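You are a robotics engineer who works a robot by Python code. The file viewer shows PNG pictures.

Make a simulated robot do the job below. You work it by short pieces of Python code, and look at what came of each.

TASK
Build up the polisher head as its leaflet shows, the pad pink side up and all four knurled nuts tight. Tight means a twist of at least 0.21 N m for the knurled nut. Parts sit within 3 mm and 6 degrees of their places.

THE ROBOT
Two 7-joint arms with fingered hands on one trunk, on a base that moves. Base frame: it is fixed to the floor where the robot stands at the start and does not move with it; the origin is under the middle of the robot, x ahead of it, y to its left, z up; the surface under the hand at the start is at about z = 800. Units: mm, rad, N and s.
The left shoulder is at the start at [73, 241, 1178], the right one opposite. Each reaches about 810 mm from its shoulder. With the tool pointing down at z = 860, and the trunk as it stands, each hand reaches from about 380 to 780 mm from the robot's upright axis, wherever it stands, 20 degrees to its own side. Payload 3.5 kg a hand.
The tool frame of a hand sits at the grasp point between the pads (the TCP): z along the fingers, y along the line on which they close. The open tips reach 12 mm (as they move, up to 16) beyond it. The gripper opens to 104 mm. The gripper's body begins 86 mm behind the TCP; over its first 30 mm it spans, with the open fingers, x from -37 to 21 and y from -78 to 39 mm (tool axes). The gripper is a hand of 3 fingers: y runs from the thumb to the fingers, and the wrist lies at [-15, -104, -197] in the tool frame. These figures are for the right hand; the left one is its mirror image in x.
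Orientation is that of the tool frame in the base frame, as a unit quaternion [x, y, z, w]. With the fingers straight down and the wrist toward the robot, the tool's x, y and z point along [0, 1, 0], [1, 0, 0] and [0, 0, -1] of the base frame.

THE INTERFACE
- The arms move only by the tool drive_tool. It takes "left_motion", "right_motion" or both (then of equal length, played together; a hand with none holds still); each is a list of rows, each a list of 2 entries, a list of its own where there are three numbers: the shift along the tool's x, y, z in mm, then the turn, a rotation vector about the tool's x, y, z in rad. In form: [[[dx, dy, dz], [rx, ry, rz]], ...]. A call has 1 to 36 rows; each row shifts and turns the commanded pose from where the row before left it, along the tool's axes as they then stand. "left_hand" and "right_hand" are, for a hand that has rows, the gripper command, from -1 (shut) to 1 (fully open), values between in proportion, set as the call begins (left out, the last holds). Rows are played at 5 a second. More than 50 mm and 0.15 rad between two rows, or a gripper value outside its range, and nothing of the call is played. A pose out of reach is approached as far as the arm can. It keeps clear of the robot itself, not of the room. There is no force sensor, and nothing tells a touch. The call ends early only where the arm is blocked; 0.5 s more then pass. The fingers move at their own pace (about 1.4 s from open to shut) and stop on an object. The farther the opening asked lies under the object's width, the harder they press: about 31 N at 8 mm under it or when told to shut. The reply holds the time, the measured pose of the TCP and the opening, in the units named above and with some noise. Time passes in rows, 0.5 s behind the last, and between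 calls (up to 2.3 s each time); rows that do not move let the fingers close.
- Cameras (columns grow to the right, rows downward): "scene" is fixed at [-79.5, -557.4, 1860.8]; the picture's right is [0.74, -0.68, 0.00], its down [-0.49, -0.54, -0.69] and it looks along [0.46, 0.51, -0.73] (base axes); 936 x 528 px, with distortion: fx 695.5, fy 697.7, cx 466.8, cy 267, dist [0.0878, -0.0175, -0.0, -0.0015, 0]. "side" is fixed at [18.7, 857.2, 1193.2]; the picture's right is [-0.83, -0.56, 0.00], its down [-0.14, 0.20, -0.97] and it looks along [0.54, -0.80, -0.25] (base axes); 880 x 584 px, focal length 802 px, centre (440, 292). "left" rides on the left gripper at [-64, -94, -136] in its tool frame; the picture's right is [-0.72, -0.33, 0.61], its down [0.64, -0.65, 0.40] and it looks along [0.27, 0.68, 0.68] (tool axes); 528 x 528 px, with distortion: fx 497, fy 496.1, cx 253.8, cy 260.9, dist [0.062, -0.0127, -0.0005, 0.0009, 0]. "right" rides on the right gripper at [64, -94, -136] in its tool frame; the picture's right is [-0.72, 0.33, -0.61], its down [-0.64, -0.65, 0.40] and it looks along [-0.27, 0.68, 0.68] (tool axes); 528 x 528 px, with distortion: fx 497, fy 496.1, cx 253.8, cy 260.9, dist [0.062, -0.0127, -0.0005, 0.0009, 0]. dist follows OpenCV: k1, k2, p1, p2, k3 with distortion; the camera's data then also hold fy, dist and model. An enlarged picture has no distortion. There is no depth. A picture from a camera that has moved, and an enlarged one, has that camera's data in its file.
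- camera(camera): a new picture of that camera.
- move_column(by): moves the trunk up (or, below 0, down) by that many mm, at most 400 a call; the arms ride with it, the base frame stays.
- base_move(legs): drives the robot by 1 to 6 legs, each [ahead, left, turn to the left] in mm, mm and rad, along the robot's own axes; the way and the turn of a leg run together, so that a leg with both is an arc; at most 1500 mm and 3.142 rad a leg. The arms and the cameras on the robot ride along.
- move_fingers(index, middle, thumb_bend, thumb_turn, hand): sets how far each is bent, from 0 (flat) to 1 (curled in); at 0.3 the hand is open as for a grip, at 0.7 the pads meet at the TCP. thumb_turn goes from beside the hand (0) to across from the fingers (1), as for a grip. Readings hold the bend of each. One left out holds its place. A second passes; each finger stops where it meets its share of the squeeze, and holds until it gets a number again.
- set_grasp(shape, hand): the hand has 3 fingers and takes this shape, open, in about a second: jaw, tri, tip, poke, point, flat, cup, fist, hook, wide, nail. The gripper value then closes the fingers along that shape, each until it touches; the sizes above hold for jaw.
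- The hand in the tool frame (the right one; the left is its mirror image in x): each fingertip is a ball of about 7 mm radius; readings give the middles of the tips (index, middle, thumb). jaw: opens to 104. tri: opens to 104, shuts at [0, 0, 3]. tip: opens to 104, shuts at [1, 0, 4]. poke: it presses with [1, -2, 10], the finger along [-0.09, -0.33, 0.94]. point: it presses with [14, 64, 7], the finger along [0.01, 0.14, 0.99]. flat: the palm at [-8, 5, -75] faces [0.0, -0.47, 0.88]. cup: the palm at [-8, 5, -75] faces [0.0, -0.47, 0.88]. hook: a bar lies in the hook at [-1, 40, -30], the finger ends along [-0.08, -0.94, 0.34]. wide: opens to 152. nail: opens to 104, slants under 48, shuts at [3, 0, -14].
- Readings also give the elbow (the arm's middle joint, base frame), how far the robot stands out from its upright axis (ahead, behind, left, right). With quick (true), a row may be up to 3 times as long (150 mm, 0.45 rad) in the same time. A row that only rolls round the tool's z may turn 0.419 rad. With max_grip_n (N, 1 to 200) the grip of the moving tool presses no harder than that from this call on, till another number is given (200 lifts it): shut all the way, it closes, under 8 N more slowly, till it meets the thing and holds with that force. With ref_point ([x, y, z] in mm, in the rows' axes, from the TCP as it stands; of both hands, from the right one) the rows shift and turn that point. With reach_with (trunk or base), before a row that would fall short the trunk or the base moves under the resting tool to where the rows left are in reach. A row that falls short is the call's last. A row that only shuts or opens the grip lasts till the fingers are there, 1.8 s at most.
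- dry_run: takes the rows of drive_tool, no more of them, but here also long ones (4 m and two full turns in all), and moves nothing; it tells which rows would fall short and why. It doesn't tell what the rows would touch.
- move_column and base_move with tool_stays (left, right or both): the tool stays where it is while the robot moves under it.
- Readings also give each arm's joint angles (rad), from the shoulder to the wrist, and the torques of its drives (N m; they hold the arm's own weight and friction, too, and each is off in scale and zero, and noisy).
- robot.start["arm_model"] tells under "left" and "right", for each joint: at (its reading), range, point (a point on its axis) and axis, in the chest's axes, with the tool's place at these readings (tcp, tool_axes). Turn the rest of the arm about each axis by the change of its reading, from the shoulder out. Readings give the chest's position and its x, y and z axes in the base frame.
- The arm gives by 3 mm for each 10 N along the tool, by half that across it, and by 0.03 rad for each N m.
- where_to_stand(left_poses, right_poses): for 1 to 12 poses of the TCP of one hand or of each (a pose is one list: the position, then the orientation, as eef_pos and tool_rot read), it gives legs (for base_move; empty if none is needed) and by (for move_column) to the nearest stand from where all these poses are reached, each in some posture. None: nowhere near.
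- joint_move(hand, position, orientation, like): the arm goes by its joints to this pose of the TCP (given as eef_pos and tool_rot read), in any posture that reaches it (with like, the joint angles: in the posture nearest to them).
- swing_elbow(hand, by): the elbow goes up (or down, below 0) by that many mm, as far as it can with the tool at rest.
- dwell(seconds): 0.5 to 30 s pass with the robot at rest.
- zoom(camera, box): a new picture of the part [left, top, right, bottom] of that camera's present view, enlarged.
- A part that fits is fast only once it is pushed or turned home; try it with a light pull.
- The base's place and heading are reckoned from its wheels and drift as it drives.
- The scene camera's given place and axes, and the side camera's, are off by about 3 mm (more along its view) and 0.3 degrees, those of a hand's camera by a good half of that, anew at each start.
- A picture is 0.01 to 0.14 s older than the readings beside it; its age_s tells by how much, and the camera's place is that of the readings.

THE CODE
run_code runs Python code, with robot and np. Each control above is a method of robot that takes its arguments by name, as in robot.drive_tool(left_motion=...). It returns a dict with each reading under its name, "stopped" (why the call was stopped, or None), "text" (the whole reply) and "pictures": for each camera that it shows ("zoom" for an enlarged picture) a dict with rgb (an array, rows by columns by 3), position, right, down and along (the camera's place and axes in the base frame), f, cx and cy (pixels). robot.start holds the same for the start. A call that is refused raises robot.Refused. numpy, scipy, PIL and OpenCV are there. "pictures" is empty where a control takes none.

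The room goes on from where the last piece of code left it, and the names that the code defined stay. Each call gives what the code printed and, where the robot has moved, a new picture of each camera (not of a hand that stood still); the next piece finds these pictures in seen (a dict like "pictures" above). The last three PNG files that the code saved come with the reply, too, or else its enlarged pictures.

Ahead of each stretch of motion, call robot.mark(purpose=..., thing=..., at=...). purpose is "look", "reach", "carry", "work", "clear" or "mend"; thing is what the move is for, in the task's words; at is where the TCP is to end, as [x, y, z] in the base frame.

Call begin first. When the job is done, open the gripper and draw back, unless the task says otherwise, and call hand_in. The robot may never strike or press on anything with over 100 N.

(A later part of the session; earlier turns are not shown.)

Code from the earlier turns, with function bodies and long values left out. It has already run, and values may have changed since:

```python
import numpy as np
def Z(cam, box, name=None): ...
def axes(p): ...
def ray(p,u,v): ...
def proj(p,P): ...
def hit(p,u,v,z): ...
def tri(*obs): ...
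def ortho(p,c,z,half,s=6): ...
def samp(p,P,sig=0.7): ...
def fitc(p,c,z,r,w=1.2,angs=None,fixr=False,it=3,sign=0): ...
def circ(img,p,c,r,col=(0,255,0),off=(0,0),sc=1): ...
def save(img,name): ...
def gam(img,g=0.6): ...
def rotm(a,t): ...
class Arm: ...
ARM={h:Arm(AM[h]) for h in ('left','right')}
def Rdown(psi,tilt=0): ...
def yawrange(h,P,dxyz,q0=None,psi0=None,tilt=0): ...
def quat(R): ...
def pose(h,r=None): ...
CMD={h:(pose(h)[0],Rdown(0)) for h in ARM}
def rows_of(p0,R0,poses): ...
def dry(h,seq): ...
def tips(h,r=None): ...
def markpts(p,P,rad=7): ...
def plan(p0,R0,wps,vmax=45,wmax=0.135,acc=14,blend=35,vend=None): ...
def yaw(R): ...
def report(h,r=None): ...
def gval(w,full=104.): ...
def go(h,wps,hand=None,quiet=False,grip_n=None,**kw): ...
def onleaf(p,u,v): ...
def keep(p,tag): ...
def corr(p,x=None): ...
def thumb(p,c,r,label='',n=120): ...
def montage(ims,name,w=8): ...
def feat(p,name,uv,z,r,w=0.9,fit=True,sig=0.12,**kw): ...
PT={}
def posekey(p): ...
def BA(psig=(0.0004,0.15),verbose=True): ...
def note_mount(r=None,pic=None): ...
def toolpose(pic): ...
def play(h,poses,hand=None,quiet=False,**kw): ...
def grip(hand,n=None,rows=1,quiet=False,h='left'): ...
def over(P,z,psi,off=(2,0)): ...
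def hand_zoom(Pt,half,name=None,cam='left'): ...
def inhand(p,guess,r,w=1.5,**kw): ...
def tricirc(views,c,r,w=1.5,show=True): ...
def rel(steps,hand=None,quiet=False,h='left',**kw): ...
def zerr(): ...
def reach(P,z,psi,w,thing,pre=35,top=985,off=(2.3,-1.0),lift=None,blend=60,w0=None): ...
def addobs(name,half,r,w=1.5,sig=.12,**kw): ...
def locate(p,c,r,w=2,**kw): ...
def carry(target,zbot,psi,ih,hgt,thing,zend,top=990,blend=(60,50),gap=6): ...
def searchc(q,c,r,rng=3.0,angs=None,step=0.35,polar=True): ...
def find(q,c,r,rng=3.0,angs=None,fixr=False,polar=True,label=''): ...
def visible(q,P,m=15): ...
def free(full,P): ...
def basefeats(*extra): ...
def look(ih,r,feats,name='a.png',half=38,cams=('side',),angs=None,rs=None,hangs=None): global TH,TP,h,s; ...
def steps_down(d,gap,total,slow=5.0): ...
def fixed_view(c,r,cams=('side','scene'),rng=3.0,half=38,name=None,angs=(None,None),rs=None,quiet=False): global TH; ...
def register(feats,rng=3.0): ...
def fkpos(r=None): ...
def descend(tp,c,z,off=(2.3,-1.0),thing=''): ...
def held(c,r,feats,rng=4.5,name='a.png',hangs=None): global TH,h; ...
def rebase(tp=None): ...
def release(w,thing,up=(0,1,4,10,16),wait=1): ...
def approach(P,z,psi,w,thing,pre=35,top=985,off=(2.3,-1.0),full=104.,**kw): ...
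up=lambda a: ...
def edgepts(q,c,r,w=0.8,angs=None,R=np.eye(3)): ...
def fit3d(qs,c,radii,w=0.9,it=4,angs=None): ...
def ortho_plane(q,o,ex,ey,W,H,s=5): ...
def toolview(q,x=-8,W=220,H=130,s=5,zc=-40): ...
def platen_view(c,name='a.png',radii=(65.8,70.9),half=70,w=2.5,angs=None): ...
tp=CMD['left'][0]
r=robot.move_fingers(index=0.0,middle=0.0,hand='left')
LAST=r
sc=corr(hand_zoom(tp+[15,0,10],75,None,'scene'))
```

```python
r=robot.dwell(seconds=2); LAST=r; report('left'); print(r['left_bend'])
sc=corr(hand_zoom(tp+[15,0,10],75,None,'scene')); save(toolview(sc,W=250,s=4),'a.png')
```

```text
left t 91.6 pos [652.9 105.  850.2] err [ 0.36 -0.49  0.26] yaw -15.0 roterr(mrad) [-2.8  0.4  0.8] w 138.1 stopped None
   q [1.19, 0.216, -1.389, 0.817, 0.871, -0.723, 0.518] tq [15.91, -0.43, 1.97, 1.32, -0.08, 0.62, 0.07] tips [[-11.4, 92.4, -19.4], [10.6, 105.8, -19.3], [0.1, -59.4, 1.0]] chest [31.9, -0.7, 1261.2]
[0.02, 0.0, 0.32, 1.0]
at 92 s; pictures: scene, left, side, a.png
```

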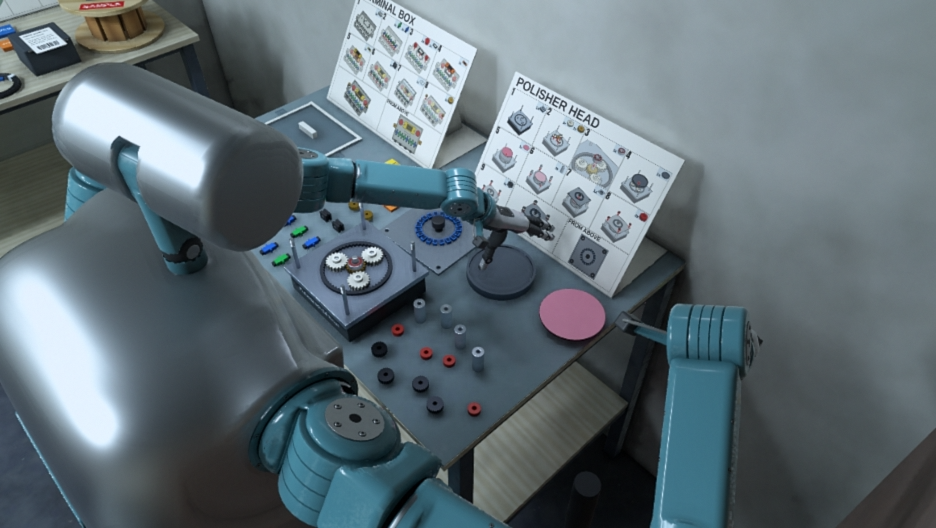

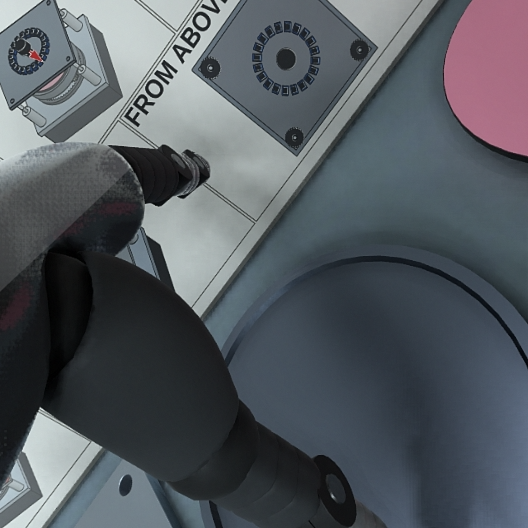

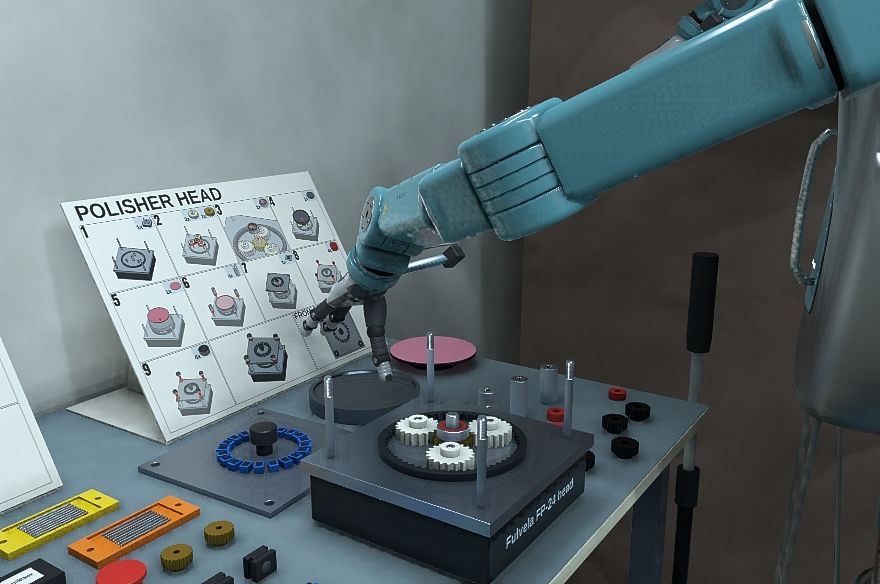

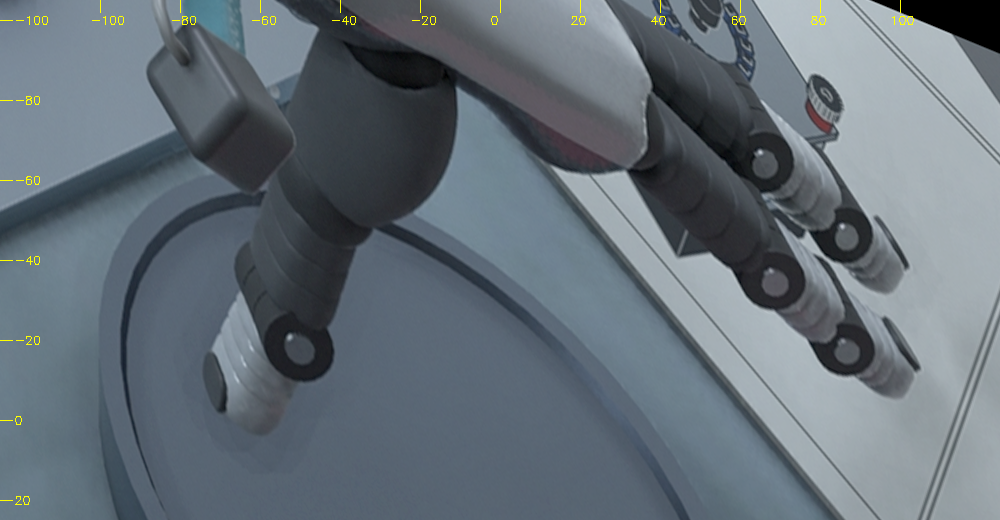

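```python
def Rside(h,psi,roll):
    # roll about the closing axis so that the wrist leans outward
    return Rdown(psi)@rotm(np.array([0,1.,0]),np.radians(-roll if h=='left' else roll))
for h_ in ARM: print(h_,Rside(h_,0,20)@[0,0,-100])
def chest(dz):
    f=dz/79.; p=np.array([53.6,0.1,1182.3])+f*np.array([-21.6,0,79.]); a=0.1487+f*(0.0875-0.1487)
    return p,rotm(np.array([0,1.,0]),a)
def margin(h,P,R,dz,n=12):
    cp,cr=chest(dz); A=ARM[h]; best=-1; rng=np.random.default_rng(0); bq=None
    for k in range(n):
        q0=np.array(LAST[h+'_joint angles'])+rng.normal(0,.35,7)*(k>0)
        q,ok=A.ik(cr.T@(np.array(P)-cp),cr.T@R,q0,m=0.0,it=80)
        if ok:
            m=np.minimum(q-A.rng[:,0],A.rng[:,1]-q).min()
            if m>best: best,bq=m,q
    return round(best,2)
for dz in (0,40,79):
  for roll in (20,30):
    out=[]
    for nm,c in [('platen',(638,111,815)),('up',(600,150,975)),('overC',(399,272,975)),('C',(399,272,900)),('pad',(655,-67,820)),('padup',(600,0,975))]:
        out.append((nm,[float(margin(h_,np.array(c)+[0,sg*73,0],Rside(h_,0,roll),dz)) for h_,sg in (('left',1),('right',-1))]))
    print(dz,roll,out)
```

```text
left [ 0.   34.2  93.97]
right [  0.   -34.2   93.97]
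0 20 [('platen', [1.07, 0.52]), ('up', [0.82, 0.54]), ('overC', [0.21, 0.21]), ('C', [0.27, 0.22]), ('pad', [0.61, 0.94]), ('padup', [0.84, 0.84])]
0 30 [('platen', [1.1, 0.59]), ('up', [0.85, 0.63]), ('overC', [0.3, 0.31]), ('C', [0.38, 0.32]), ('pad', [0.67, 0.98]), ('padup', [0.82, 0.82])]
40 20 [('platen', [0.98, 0.42]), ('up', [0.9, 0.52]), ('overC', [0.27, 0.22]), ('C', [0.37, 0.23]), ('pad', [0.51, 0.85]), ('padup', [0.92, 0.92])]
40 30 [('platen', [1.0, 0.49]), ('up', [0.94, 0.61]), ('overC', [0.36, 0.32]), ('C', [0.48, 0.34]), ('pad', [0.57, 0.87]), ('padup', [0.91, 0.91])]
79 20 [('platen', [0.84, -1.0]), ('up', [0.99, 0.49]), ('overC', [0.35, 0.23]), ('C', [0.48, 0.24]), ('pad', [0.25, 0.7]), ('padup', [0.93, 0.93])]
79 30 [('platen', [0.72, 0.26]), ('up', [1.05, 0.58]), ('overC', [0.45, 0.33]), ('C', [0.59, 0.34]), ('pad', [0.17, 0.58]), ('padup', [1.0, 0.99])]
at 92 s; pictures: none, as the robot has not moved
```

```python
robot.mark(purpose='reach',thing='platen',at=[639,195,850])
r=robot.set_grasp(shape='tip',hand='left'); LAST=r; report('left')
r=robot.set_grasp(shape='tip',hand='right'); LAST=r; report('right')
r=robot.move_column(by=-45,tool_stays='both'); LAST=r; report('left'); report('right')
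rebase(); sc=corr(hand_zoom(CMD['left'][0]+[0,0,25],60,None,'scene')); s=corr(hand_zoom(CMD['left'][0]+[0,0,25],55,None,'side'))
save(np.hstack([gam(sc['rgb'],.7)[:,130:800],s['rgb'][29:555,100:780]]),'a.png')
```

```text
left t 92.5 pos [652.9 105.  850.2] err [ 0.36 -0.49  0.26] yaw -15.0 roterr(mrad) [-2.8  0.4  0.8] w 95.5 stopped None
   q [1.19, 0.216, -1.389, 0.817, 0.871, -0.723, 0.518] tq [16.1, -0.34, 2.11, 1.22, -0.08, 0.6, 0.07] tips [[0.2, 55.5, 4.1], [9.0, -2.7, -45.2], [-1.1, -58.6, 2.6]] chest [31.9, -0.7, 1261.2]
right t 93.5 pos [ 468.4 -400.4 1131.6] err [-1.6 -0.4  1.6] yaw 0.0 roterr(mrad) [0. 0. 0.] w 97.7 stopped None
   q [1.176, 1.395, -0.794, 1.991, 1.278, -1.326, 0.56] tq [5.68, 3.85, 8.11, 1.21, -0.43, 0.58, 0.04] tips [[-0.5, 58.0, 2.0], [-9.0, -3.4, -44.8], [0.6, -59.2, 2.1]] chest [31.9, -0.7, 1261.2]
left t 95.0 pos [653.2 104.9 850.5] err [ 0.66 -0.59  0.56] yaw -15.0 roterr(mrad) [-2.8  0.4  0.8] w 99.3 stopped None
   q [1.283, 0.323, -1.415, 1.054, 0.853, -0.845, 0.639] tq [15.34, -0.61, 2.51, 0.92, -0.14, 0.61, 0.04] tips [[-0.2, 53.2, 3.4], [8.9, -4.2, -46.7], [-0.1, -59.7, 2.1]] chest [41.4, -0.1, 1219.5]
right t 95.0 pos [ 468.7 -400.4 1131.6] err [-1.3 -0.4  1.6] yaw 0.0 roterr(mrad) [0. 0. 0.] w 97.7 stopped None
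   q [1.279, 1.374, -0.712, 1.983, 1.337, -1.47, 0.539] tq [5.53, 2.95, 7.66, 1.33, -0.53, 0.6, 0.03] tips [[-0.5, 58.0, 2.0], [-9.6, -2.9, -46.6], [0.1, -59.5, 1.6]] chest [41.4, -0.1, 1219.5]
at 96 s; pictures: scene, right, left, side, a.png
```

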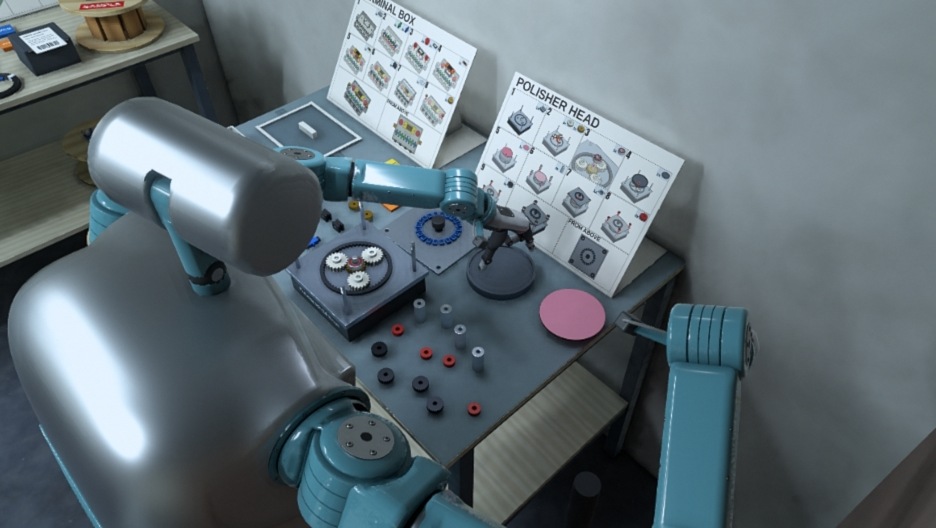

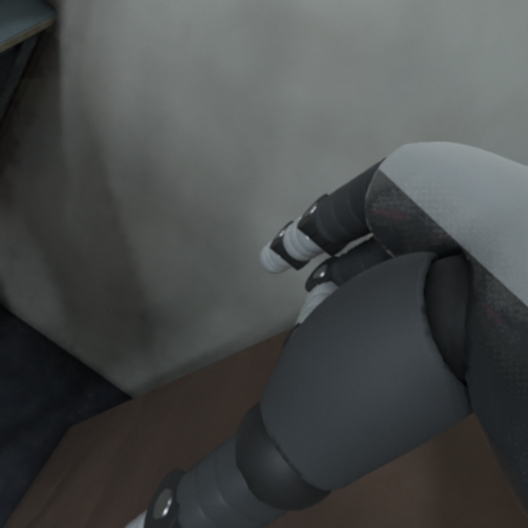

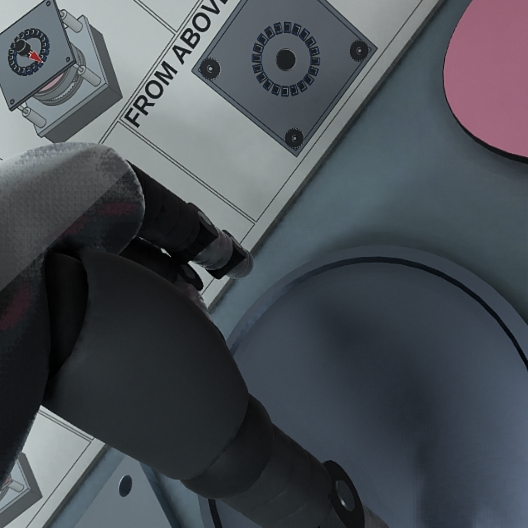

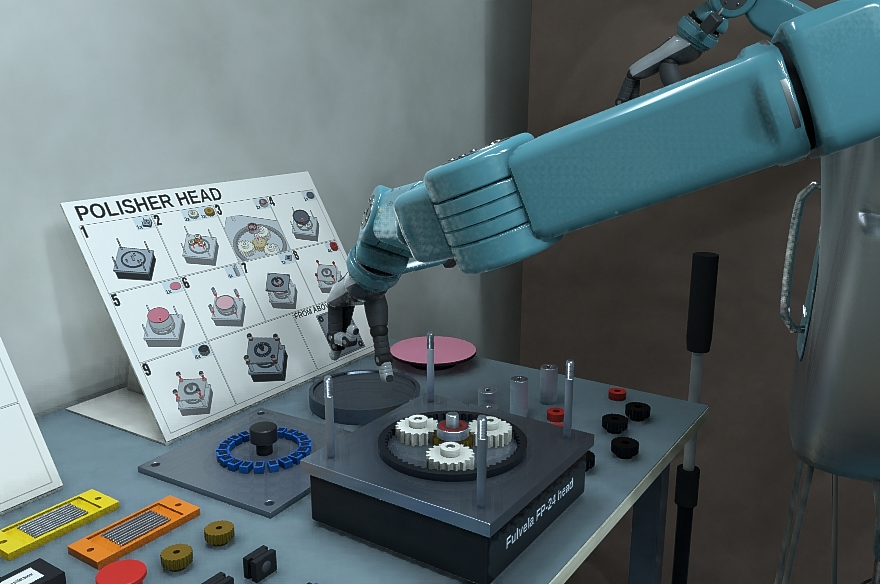

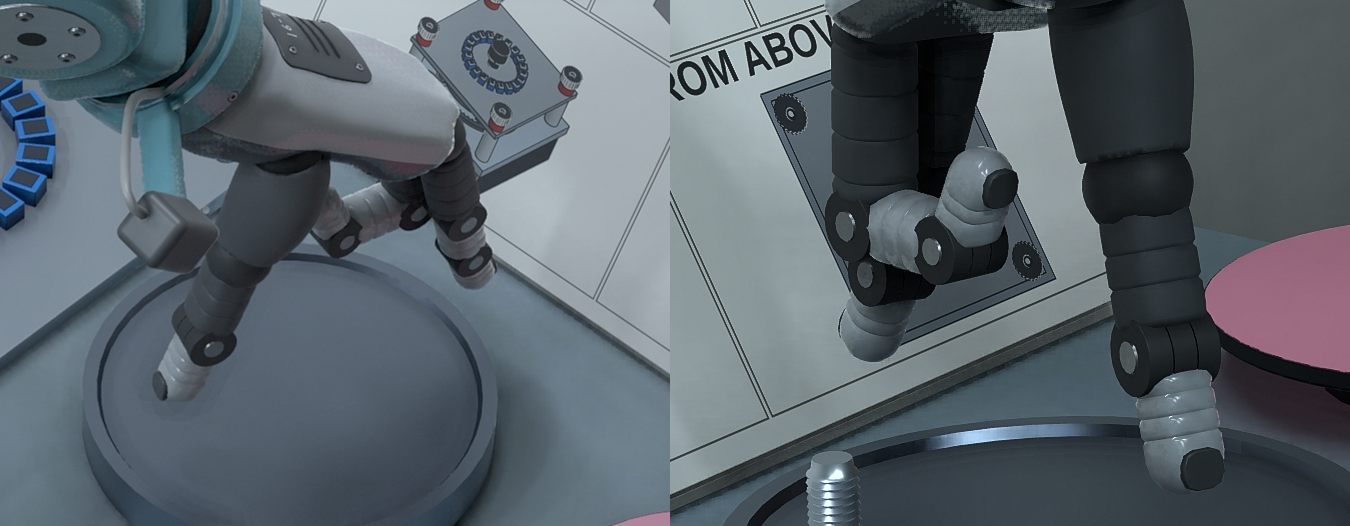

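```python
SG={'left':1,'right':-1}
RB={h_:Rside(h_,0,25) for h_ in ARM}
CMD['right']=(pose('right')[0],Rdown(0))
def play2(pl,pr,hands=None,quiet=False,test=False,**kw):
    global LAST
    n=max(len(pl),len(pr)); pl=list(pl)+[pl[-1]]*(n-len(pl)); pr=list(pr)+[pr[-1]]*(n-len(pr)); assert n<=36
    a=dict(left_motion=rows_of(*CMD['left'],pl),right_motion=rows_of(*CMD['right'],pr))
    if test: return robot.dry_run(**a)['text']
    if hands is not None: a.update(left_hand=hands,right_hand=hands)
    r=robot.drive_tool(**a,**kw); LAST=r; CMD['left']=pl[-1]; CMD['right']=pr[-1]
    if r['stopped']: print('STOPPED',r['text']); raise RuntimeError('stopped')
    if not quiet: report('left'); report('right'); print('elbows',r['left_elbow'],r['right_elbow'])
    return r
def dry2(centres,half):
    a={h_+'_motion':rows_of(*CMD[h_],[(np.array(c,float)+[0,SG[h_]*half,0],RB[h_]) for c in centres]) for h_ in ARM}
    return robot.dry_run(**a)['text']
c=PT['platen']
pl=plan(*CMD['left'],[((645,150,872),Rside('left',-5,12),30),((c[0],c[1]+82,845),RB['left'])],vmax=25)
pr=plan(*CMD['right'],[((600,-60,950),Rside('right',0,22),80),((c[0],c[1]-82,880),RB['right'],25),((c[0],c[1]-82,845),RB['right'])])
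print(len(pl),len(pr),play2(pl,pr,test=True))
```

```text
5 15 every row is in reach
left fingertips at the last pose, as now bent (base frame): [[692.0, 191.0, 841.0], [634.0, 221.0, 884.0], [578.0, 192.0, 843.0]]
right fingertips at the last pose, as now bent (base frame): [[696.0, 30.0, 843.0], [635.0, 1.0, 884.0], [578.0, 30.0, 843.0]]
at 98 s; pictures: scene, side
```

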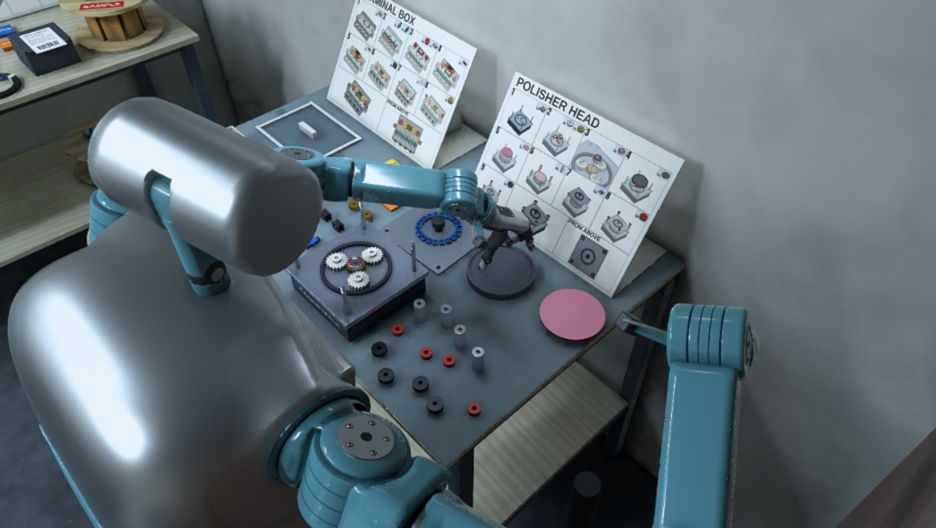

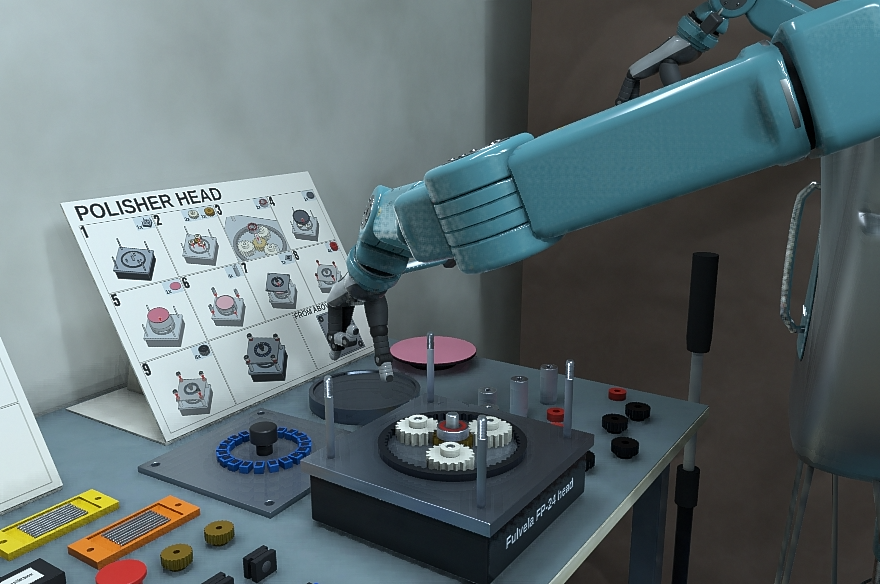

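```python
pl=plan(*CMD['left'],[((645,150,872),Rside('left',-5,12),30),((c[0],c[1]+82,845),RB['left'])],vmax=14,wmax=0.07,acc=6)
play2(pl,pr,hands=gval(44),max_grip_n=200)
print(dry2([(c[0],c[1],814),(c[0],c[1],975),(500,205,975),(399,272,975),(399,272,900)],69))
print(dry2([(c[0],c[1],900),(655,-67,900),(655,-67,819),(655,-67,900),(500,205,975),(399,272,975),(399,272,915)],62))
ims=[]
for cm in ('side','scene'):
    q=corr(hand_zoom(c+[0,0,15],100,None,cm)); ims.append(gam(markpts(q,np.vstack([tips('left')[[0,2]],tips('right')[[0,2]]])),.7)[:526])
save(np.hstack(ims),'a.png')
```

```text
left t 103.3 pos [638.1 193.9 846. ] err [-0.25  1.05  1.  ] yaw 0.2 roterr(mrad) [-1.5 -0.8  3.1] w 44.7 stopped None
   q [1.1, 0.642, -1.204, 1.199, 1.141, -0.63, 0.66] tq [14.12, 2.02, 3.01, 1.39, 0.17, 0.76, 0.05] tips [[0.4, 29.0, 4.1], [8.9, -4.2, -46.7], [0.6, -30.4, 2.9]] chest [43.6, -0.4, 1216.6]
right t 103.3 pos [639.3  28.6 846.6] err [ 0.95 -0.25  1.6 ] yaw -0.1 roterr(mrad) [-1.3  2.  -2.5] w 43.6 stopped None
   q [1.079, 0.089, -1.094, 0.981, 0.613, -0.798, 1.007] tq [11.52, -0.28, 5.16, 6.56, -0.41, 0.63, 0.05] tips [[-0.4, 29.0, 3.9], [-9.6, -2.9, -46.6], [0.5, -30.1, 3.2]] chest [43.6, -0.4, 1216.6]
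elbows [281.9, 398.9, 1078.0] [318.3, -241.2, 1049.6]
every row is in reach
left fingertips at the last pose, as now bent (base frame): [[428.0, 339.0, 896.0], [395.0, 369.0, 939.0], [369.0, 340.0, 897.0]]
right fingertips at the last pose, as now bent (base frame): [[428.0, 205.0, 896.0], [396.0, 176.0, 939.0], [369.0, 205.0, 897.0]]
every row is in reach
left fingertips at the last pose, as now bent (base frame): [[428.0, 332.0, 911.0], [395.0, 362.0, 954.0], [369.0, 333.0, 912.0]]
right fingertips at the last pose, as now bent (base frame): [[428.0, 212.0, 911.0], [396.0, 183.0, 954.0], [369.0, 212.0, 912.0]]
at 103 s; pictures: scene, right, left, side, a.png
```

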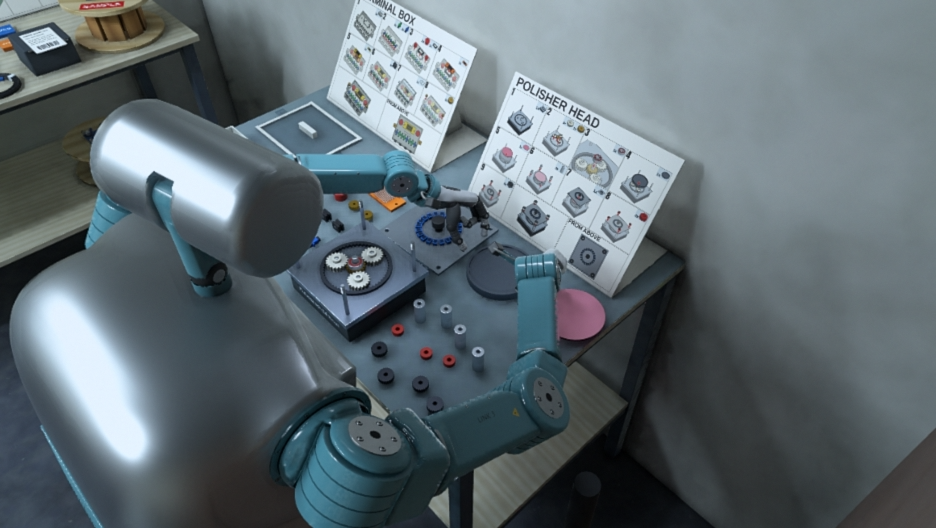

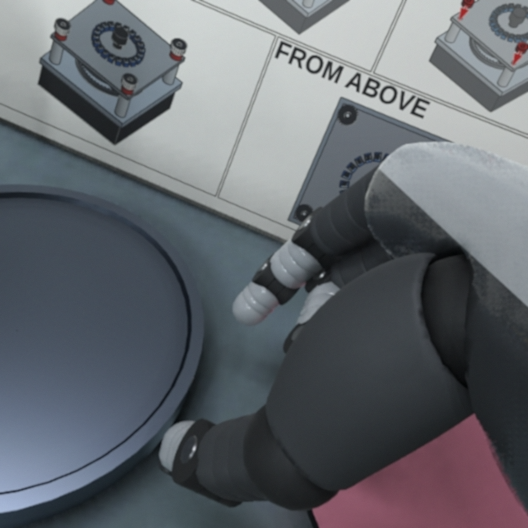

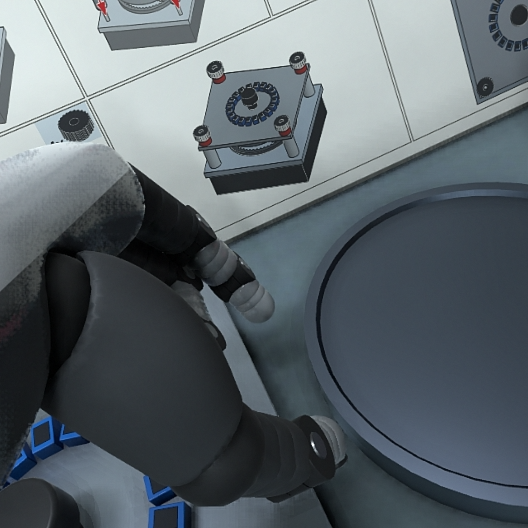

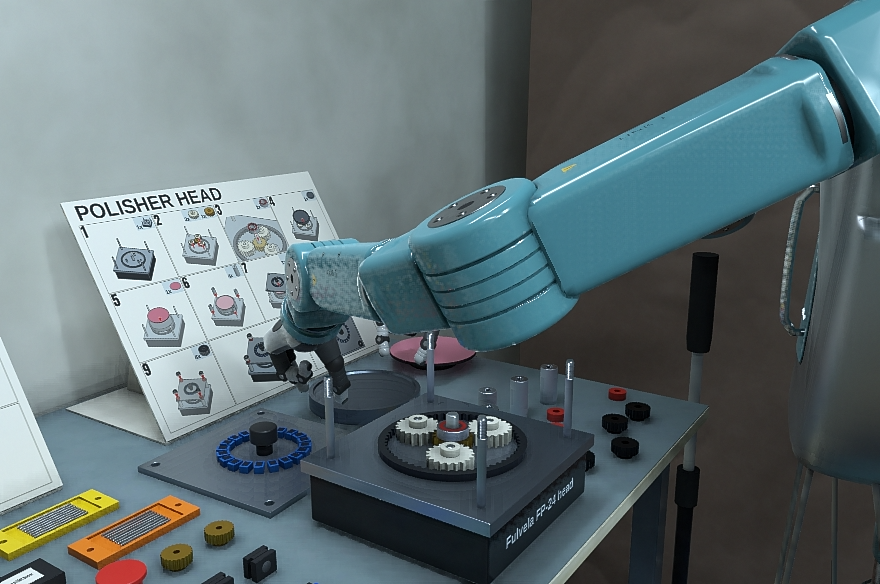

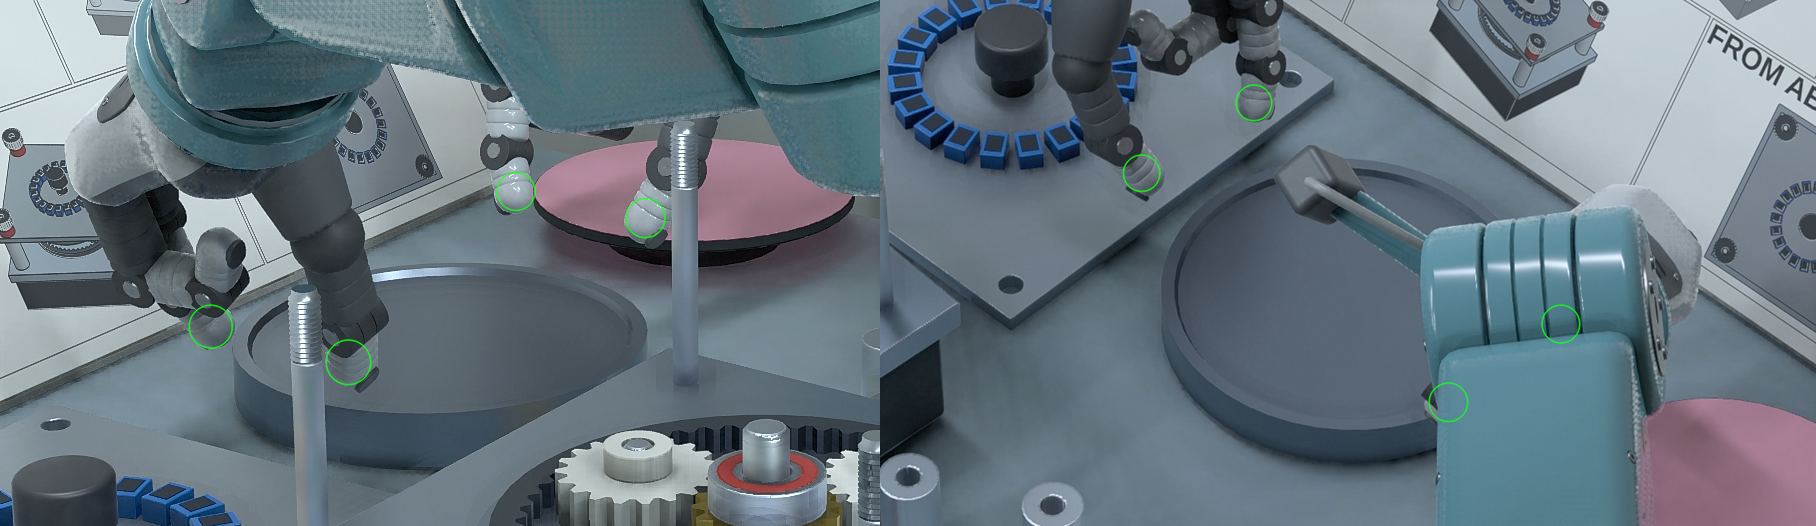

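```python
rebase(); CMD['right']=(pose('right')[0],RB['right'])
def both(c,half): return {h_:(np.array(c,float)+[0,SG[h_]*half,0],RB[h_]) for h_ in ARM}
def go2(seq,quiet=False,**kw):
    ex={k:kw.pop(k) for k in ('max_grip_n','hands') if k in kw}
    P={h_:plan(*CMD[h_],[both(s_[0],s_[1])[h_]+tuple(s_[2:]) for s_ in seq],**kw) for h_ in ARM}
    return play2(P['left'],P['right'],quiet=quiet,**ex)
def rel2(steps,quiet=False,**kw):
    # each step: (dx,dy,dz,d_half)
    P={h_:[] for h_ in ARM}
    for h_ in ARM:
        p,R=CMD[h_]
        for s_ in steps: p=p+np.array([s_[0],s_[1]+SG[h_]*(s_[3] if len(s_)>3 else 0),s_[2]]); P[h_].append((p,R))
    return play2(P['left'],P['right'],quiet=quiet,**kw)
def gap2(): 
    L,R_=tips('left')[[0,2]],tips('right')[[0,2]]; print('tips L',L.ravel(),'R',R_.ravel(),'tcp half',(pose('left')[0][1]-pose('right')[0][1])/2,'cmd half',(CMD['left'][0][1]-CMD['right'][0][1])/2)
cz=np.array([c[0]+0.5,c[1],814.0])
robot.mark(purpose='reach',thing='platen',at=(cz+[0,70,0]).tolist())
go2([(cz+[0,0,12],80,5),(cz,79,3),(cz,76)],vmax=10,acc=5,vend=3); gap2()
rel2([(0,0,0,-2),(0,0,0,-2),(0,0,0,-2),(0,0,0,-1)]); gap2()
x=platen_view(PT['platen'])
```

```text
left t 104.9 pos [638.  184.9 813.1] err [-0.85 -1.95 -0.9 ] yaw 0.2 roterr(mrad) [-2.8 -2.1  3.4] w 44.7 stopped None
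   q [1.077, 0.585, -1.25, 1.1, 1.161, -0.546, 0.625] tq [13.46, 2.15, 2.68, 1.29, 0.22, 0.74, 0.12] tips [[0.4, 29.0, 4.1], [8.9, -4.2, -46.7], [0.6, -30.4, 2.9]] chest [42.7, 0.4, 1215.3]
right t 104.9 pos [637.   34.9 812.6] err [-1.85  0.05 -1.4 ] yaw -0.1 roterr(mrad) [-3.   0.3 -1.4] w 43.4 stopped None
   q [1.047, 0.028, -1.1, 0.841, 0.599, -0.695, 0.972] tq [11.41, -1.14, 4.11, 5.64, -0.36, 0.67, 0.07] tips [[-0.4, 29.0, 3.9], [-9.6, -2.9, -46.6], [0.5, -30.1, 3.2]] chest [42.7, 0.4, 1215.3]
elbows [284.8, 382.2, 1068.9] [312.9, -223.0, 1045.2]
tips L [667.01 183.62 809.28 607.61 184.11 810.15] R [666.    36.13 808.88 606.9   36.74 809.91] tcp half 75.0 cmd half 76.0
left t 106.0 pos [638.3 181.4 812.7] err [-0.55  1.55 -1.3 ] yaw 0.3 roterr(mrad) [-1.2 -3.2  5.1] w 44.6 stopped None
   q [1.079, 0.574, -1.25, 1.096, 1.145, -0.552, 0.639] tq [14.33, -0.28, 2.68, 2.72, 0.61, 0.91, 0.21] tips [[0.4, 29.0, 4.1], [8.9, -4.2, -46.7], [1.5, -30.4, 3.0]] chest [42.7, 0.4, 1215.2]
right t 106.0 pos [638.4  40.5 812.5] err [-0.45 -1.35 -1.5 ] yaw -0.4 roterr(mrad) [-1.6  2.9 -6.6] w 44.7 stopped None
   q [1.054, 0.007, -1.1, 0.815, 0.592, -0.695, 0.976] tq [11.04, -3.01, 4.02, 7.35, 0.1, 1.24, 0.07] tips [[-0.4, 29.0, 3.9], [-9.6, -2.9, -46.6], [-1.7, -30.0, 3.1]] chest [42.7, 0.4, 1215.2]
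elbows [288.8, 381.3, 1065.1] [315.0, -217.4, 1045.7]
tips L [667.32 180.17 808.91 607.91 181.33 809.25] R [667.4   41.59 808.71 608.39  40.46 809.06] tcp half 70.45 cmd half 69.0
[638.42 110.86 819.75] [0.001, -0.0, 1.0] [65.93 70.93] 0.12
at 106 s; pictures: scene, right, left, side, a.png
```

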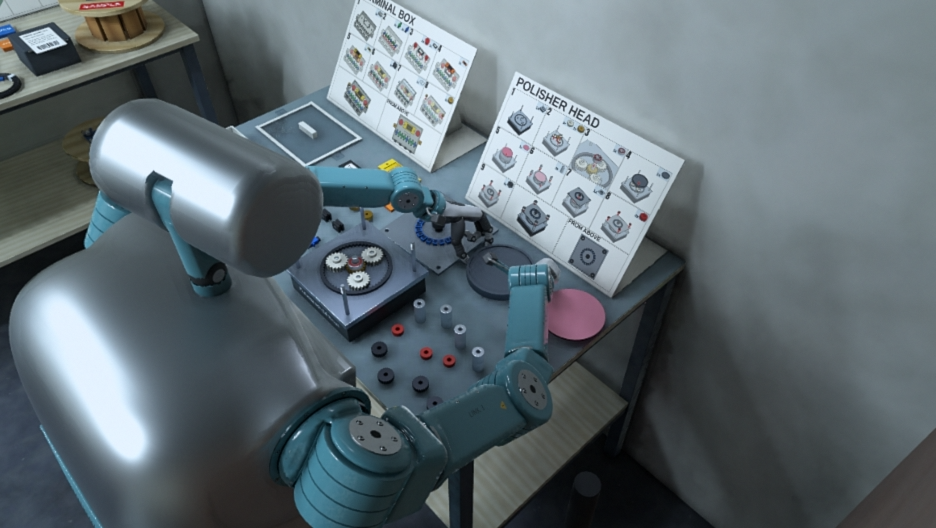

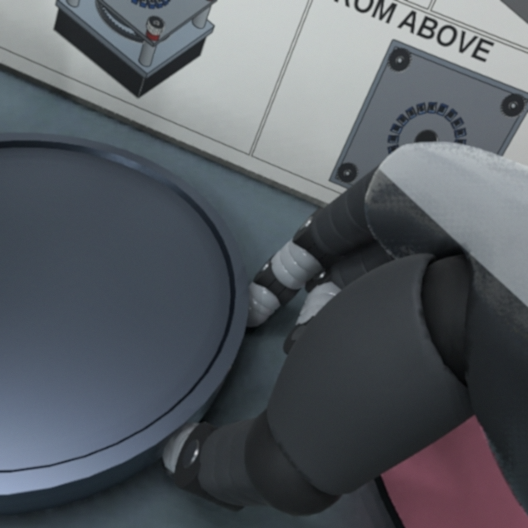

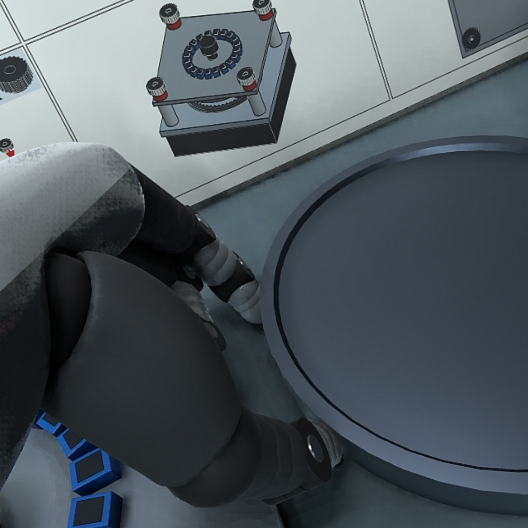

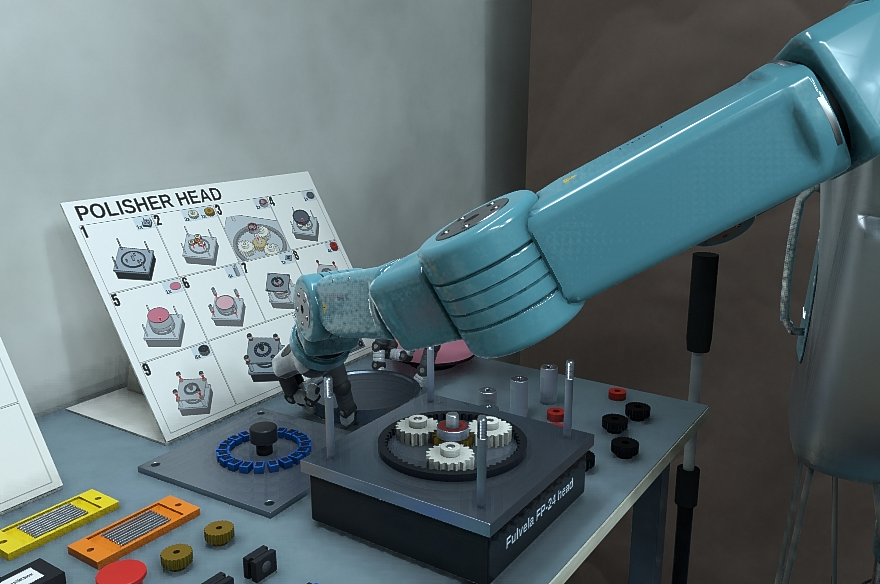

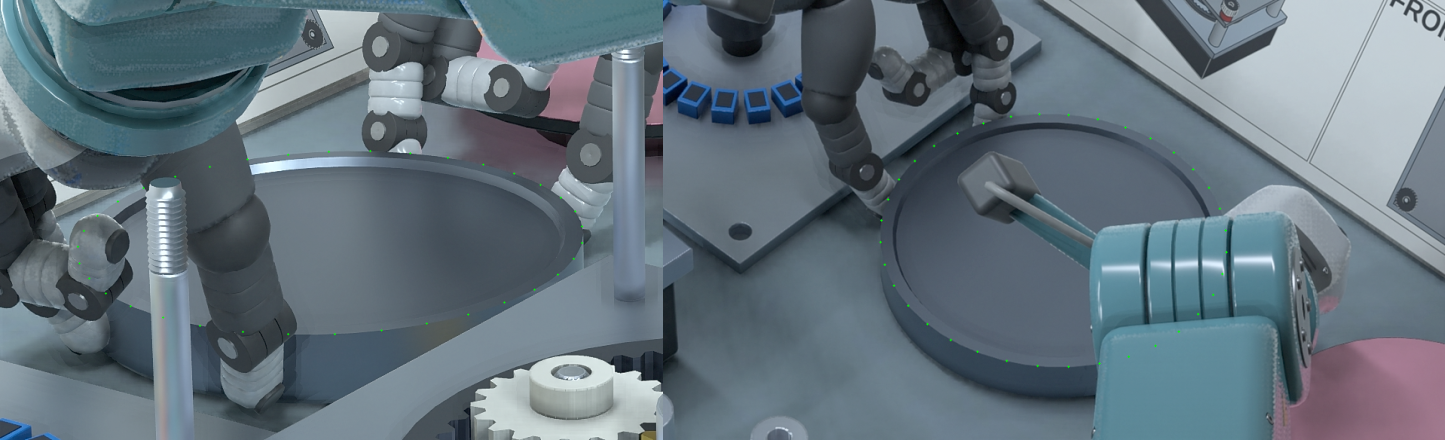

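```python
rel2([(0,0,0,-2),(0,0,0,-2),(0,0,0,-1)]); gap2()
robot.mark(purpose='carry',thing='platen',at=[399,336,901])
rel2([(0,0,2),(0,0,4),(0,0,4),(0,0,3)]); gap2()
x=platen_view(PT['platen']+[0,0,11],w=3)
```

```text
left t 107.1 pos [639.  180.2 813.8] err [ 0.15  5.35 -0.2 ] yaw 0.3 roterr(mrad) [ 4.4 -3.2  5.1] w 41.3 stopped None
   q [1.08, 0.569, -1.25, 1.096, 1.131, -0.557, 0.651] tq [13.72, -3.39, 2.75, 4.54, 1.44, 1.54, 0.4] tips [[1.4, 28.8, 5.7], [8.9, -4.2, -46.7], [2.1, -31.6, 2.3]] chest [43.0, 0.2, 1216.6]
right t 107.1 pos [637.8  41.4 813.1] err [-1.05 -5.45 -0.9 ] yaw -0.4 roterr(mrad) [-10.2   8.7  -6.8] w 44.1 stopped None
   q [1.058, -0.003, -1.098, 0.801, 0.588, -0.698, 0.977] tq [9.43, -5.61, 2.81, 9.79, 1.26, 1.85, 0.21] tips [[-1.0, 29.3, 3.7], [-9.6, -2.9, -46.6], [-1.7, -30.0, 3.1]] chest [43.0, 0.2, 1216.6]
elbows [289.5, 379.5, 1066.4] [312.3, -213.9, 1045.8]
tips L [667.82 179.23 808.13 607.41 180.98 810.73] R [667.07  41.82 809.06 607.77  41.34 809.84] tcp half 69.39999999999999 cmd half 64.0
left t 108.5 pos [638.8 180.7 821.3] err [-0.05  5.85 -5.7 ] yaw 0.4 roterr(mrad) [11.9  4.3  6.3] w 45.0 stopped None
   q [1.091, 0.586, -1.244, 1.133, 1.114, -0.59, 0.679] tq [17.04, -4.43, 4.04, 5.26, 2.03, 2.23, 0.48] tips [[-0.3, 28.5, 4.0], [8.9, -4.2, -46.7], [1.1, -29.9, 2.6]] chest [43.8, 0.5, 1217.2]
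right t 108.5 pos [638.6  41.1 821.3] err [-0.25 -5.75 -5.7 ] yaw -0.5 roterr(mrad) [-17.4   7.7  -8.4] w 44.4 stopped None
   q [1.061, 0.014, -1.093, 0.853, 0.574, -0.738, 0.995] tq [13.12, -6.45, 5.34, 12.47, 1.8, 2.7, 0.32] tips [[0.0, 30.6, 3.4], [-9.6, -2.9, -46.6], [-1.7, -30.0, 3.1]] chest [43.8, 0.5, 1217.2]
elbows [285.3, 383.8, 1069.8] [312.9, -216.6, 1048.7]
tips L [667.3  178.96 817.66 608.89 180.44 818.6 ] R [669.19  42.22 817.96 608.57  41.06 818.  ] tcp half 69.8 cmd half 64.0
[638.56 110.28 829.3 ] [-0.004, 0.002, 1.0] [65.52 70.45] 0.23
at 108 s; pictures: scene, right, left, side, a.png
```

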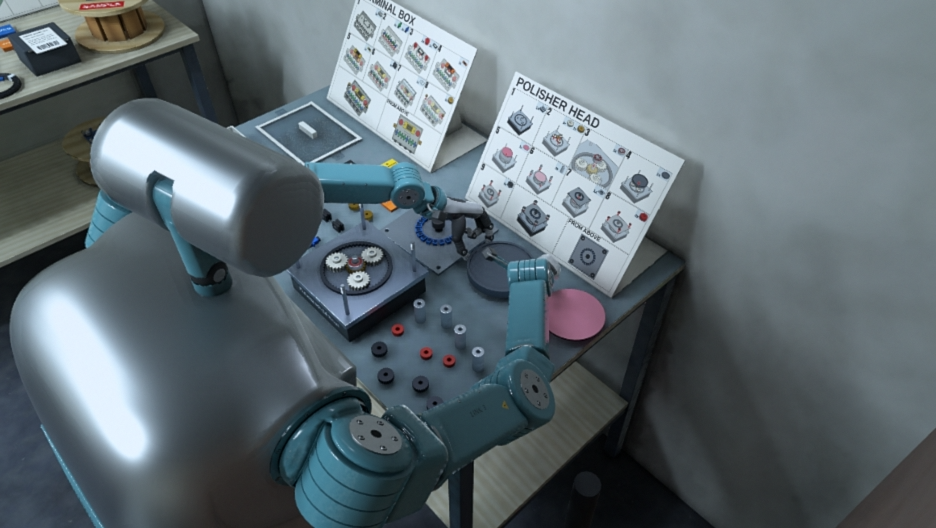

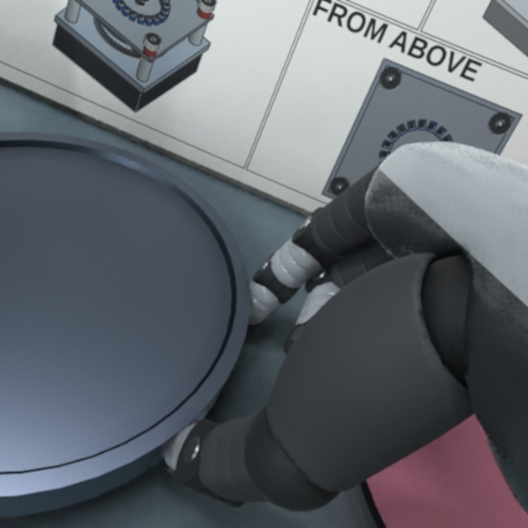

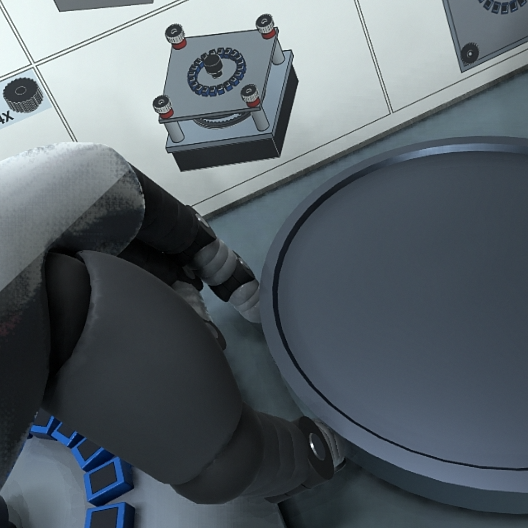

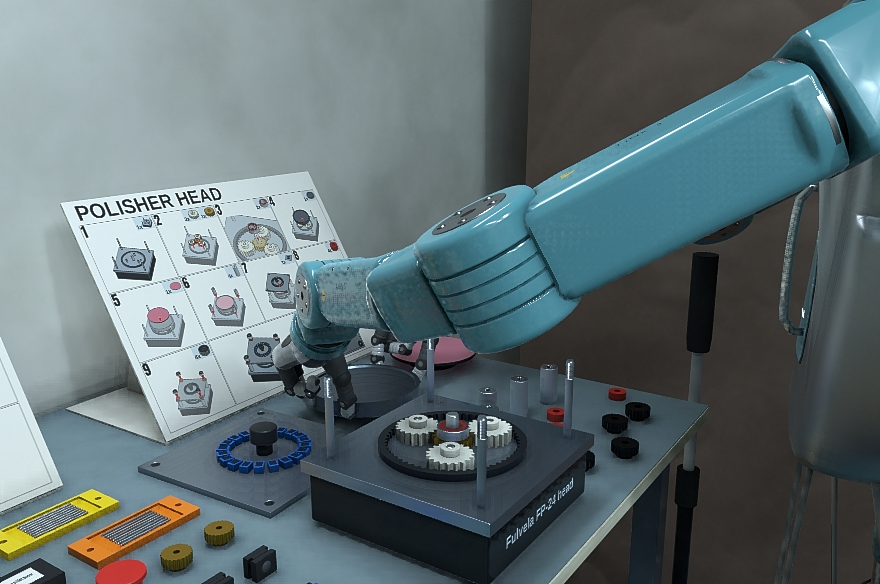

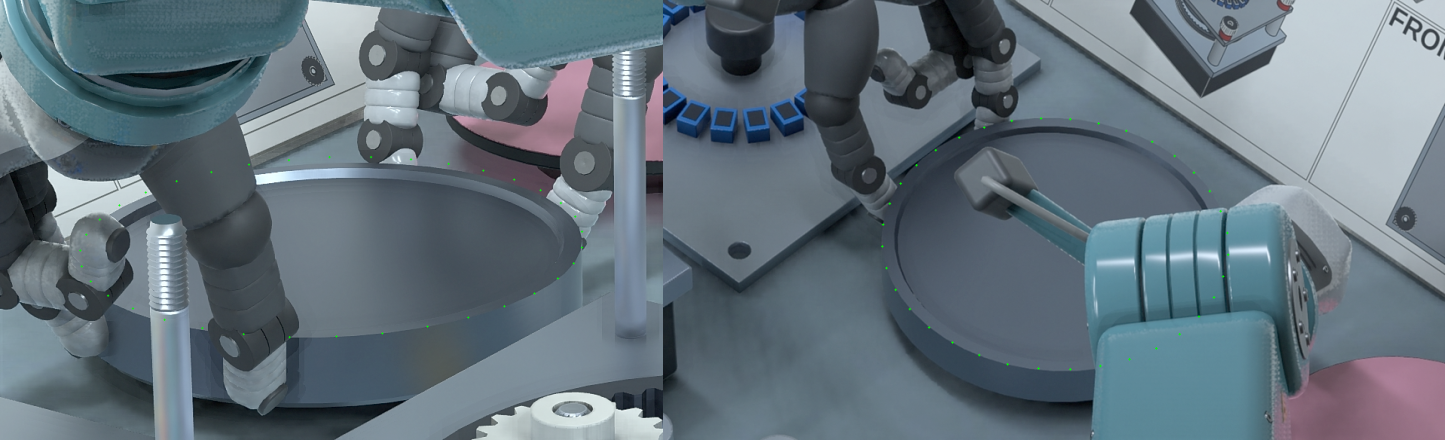

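```python
C=PT['pC']; m=(CMD['left'][0]+CMD['right'][0])/2; print(m)
go2([((m[0],m[1],m[2]+12),61.5,5),((m[0]-10,m[1]+4,984),61.5,50),((C[0]+0.4,C[1],984),62,30),((C[0]+0.4,C[1],930),62)],vmax=24,acc=5); gap2()
x=platen_view([C[0],C[1],932],w=4)
```

```text
[638.85 110.85 827.  ]
left t 114.0 pos [398.3 343.2 927. ] err [-1.04  9.01 -3.  ] yaw 0.1 roterr(mrad) [20.5  3.4  2.1] w 43.1 stopped None
   q [0.904, 1.677, -1.258, 2.169, 1.25, -0.393, 0.777] tq [5.7, -1.65, 3.8, 7.68, 2.68, 3.16, 0.91] tips [[-0.3, 28.5, 4.0], [8.9, -4.2, -46.7], [0.2, -30.5, 3.6]] chest [44.4, -0.5, 1215.8]
right t 114.0 pos [400.4 202.8 924.7] err [ 1.06 -7.39 -5.3 ] yaw -0.2 roterr(mrad) [-20.5   0.6  -2.8] w 45.0 stopped None
   q [1.251, -0.147, -1.588, 1.653, 0.417, -1.445, 1.948] tq [9.48, -7.66, 13.51, 7.95, -2.69, 4.41, 0.87] tips [[0.5, 28.6, 3.5], [-9.6, -2.9, -46.6], [0.0, -29.6, 2.3]] chest [44.4, -0.5, 1215.8]
elbows [66.4, 542.4, 1223.2] [328.7, -168.1, 1086.3]
tips L [426.79 341.37 923.37 367.79 341.86 923.73] R [429.   204.59 921.68 370.8  203.81 922.61] tcp half 70.19999999999999 cmd half 62.0
[399.7  272.47 931.41] [0.018, -0.015, 1.0] [65.96 70.94] 0.15
at 114 s; pictures: scene, right, left, side, a.png
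```

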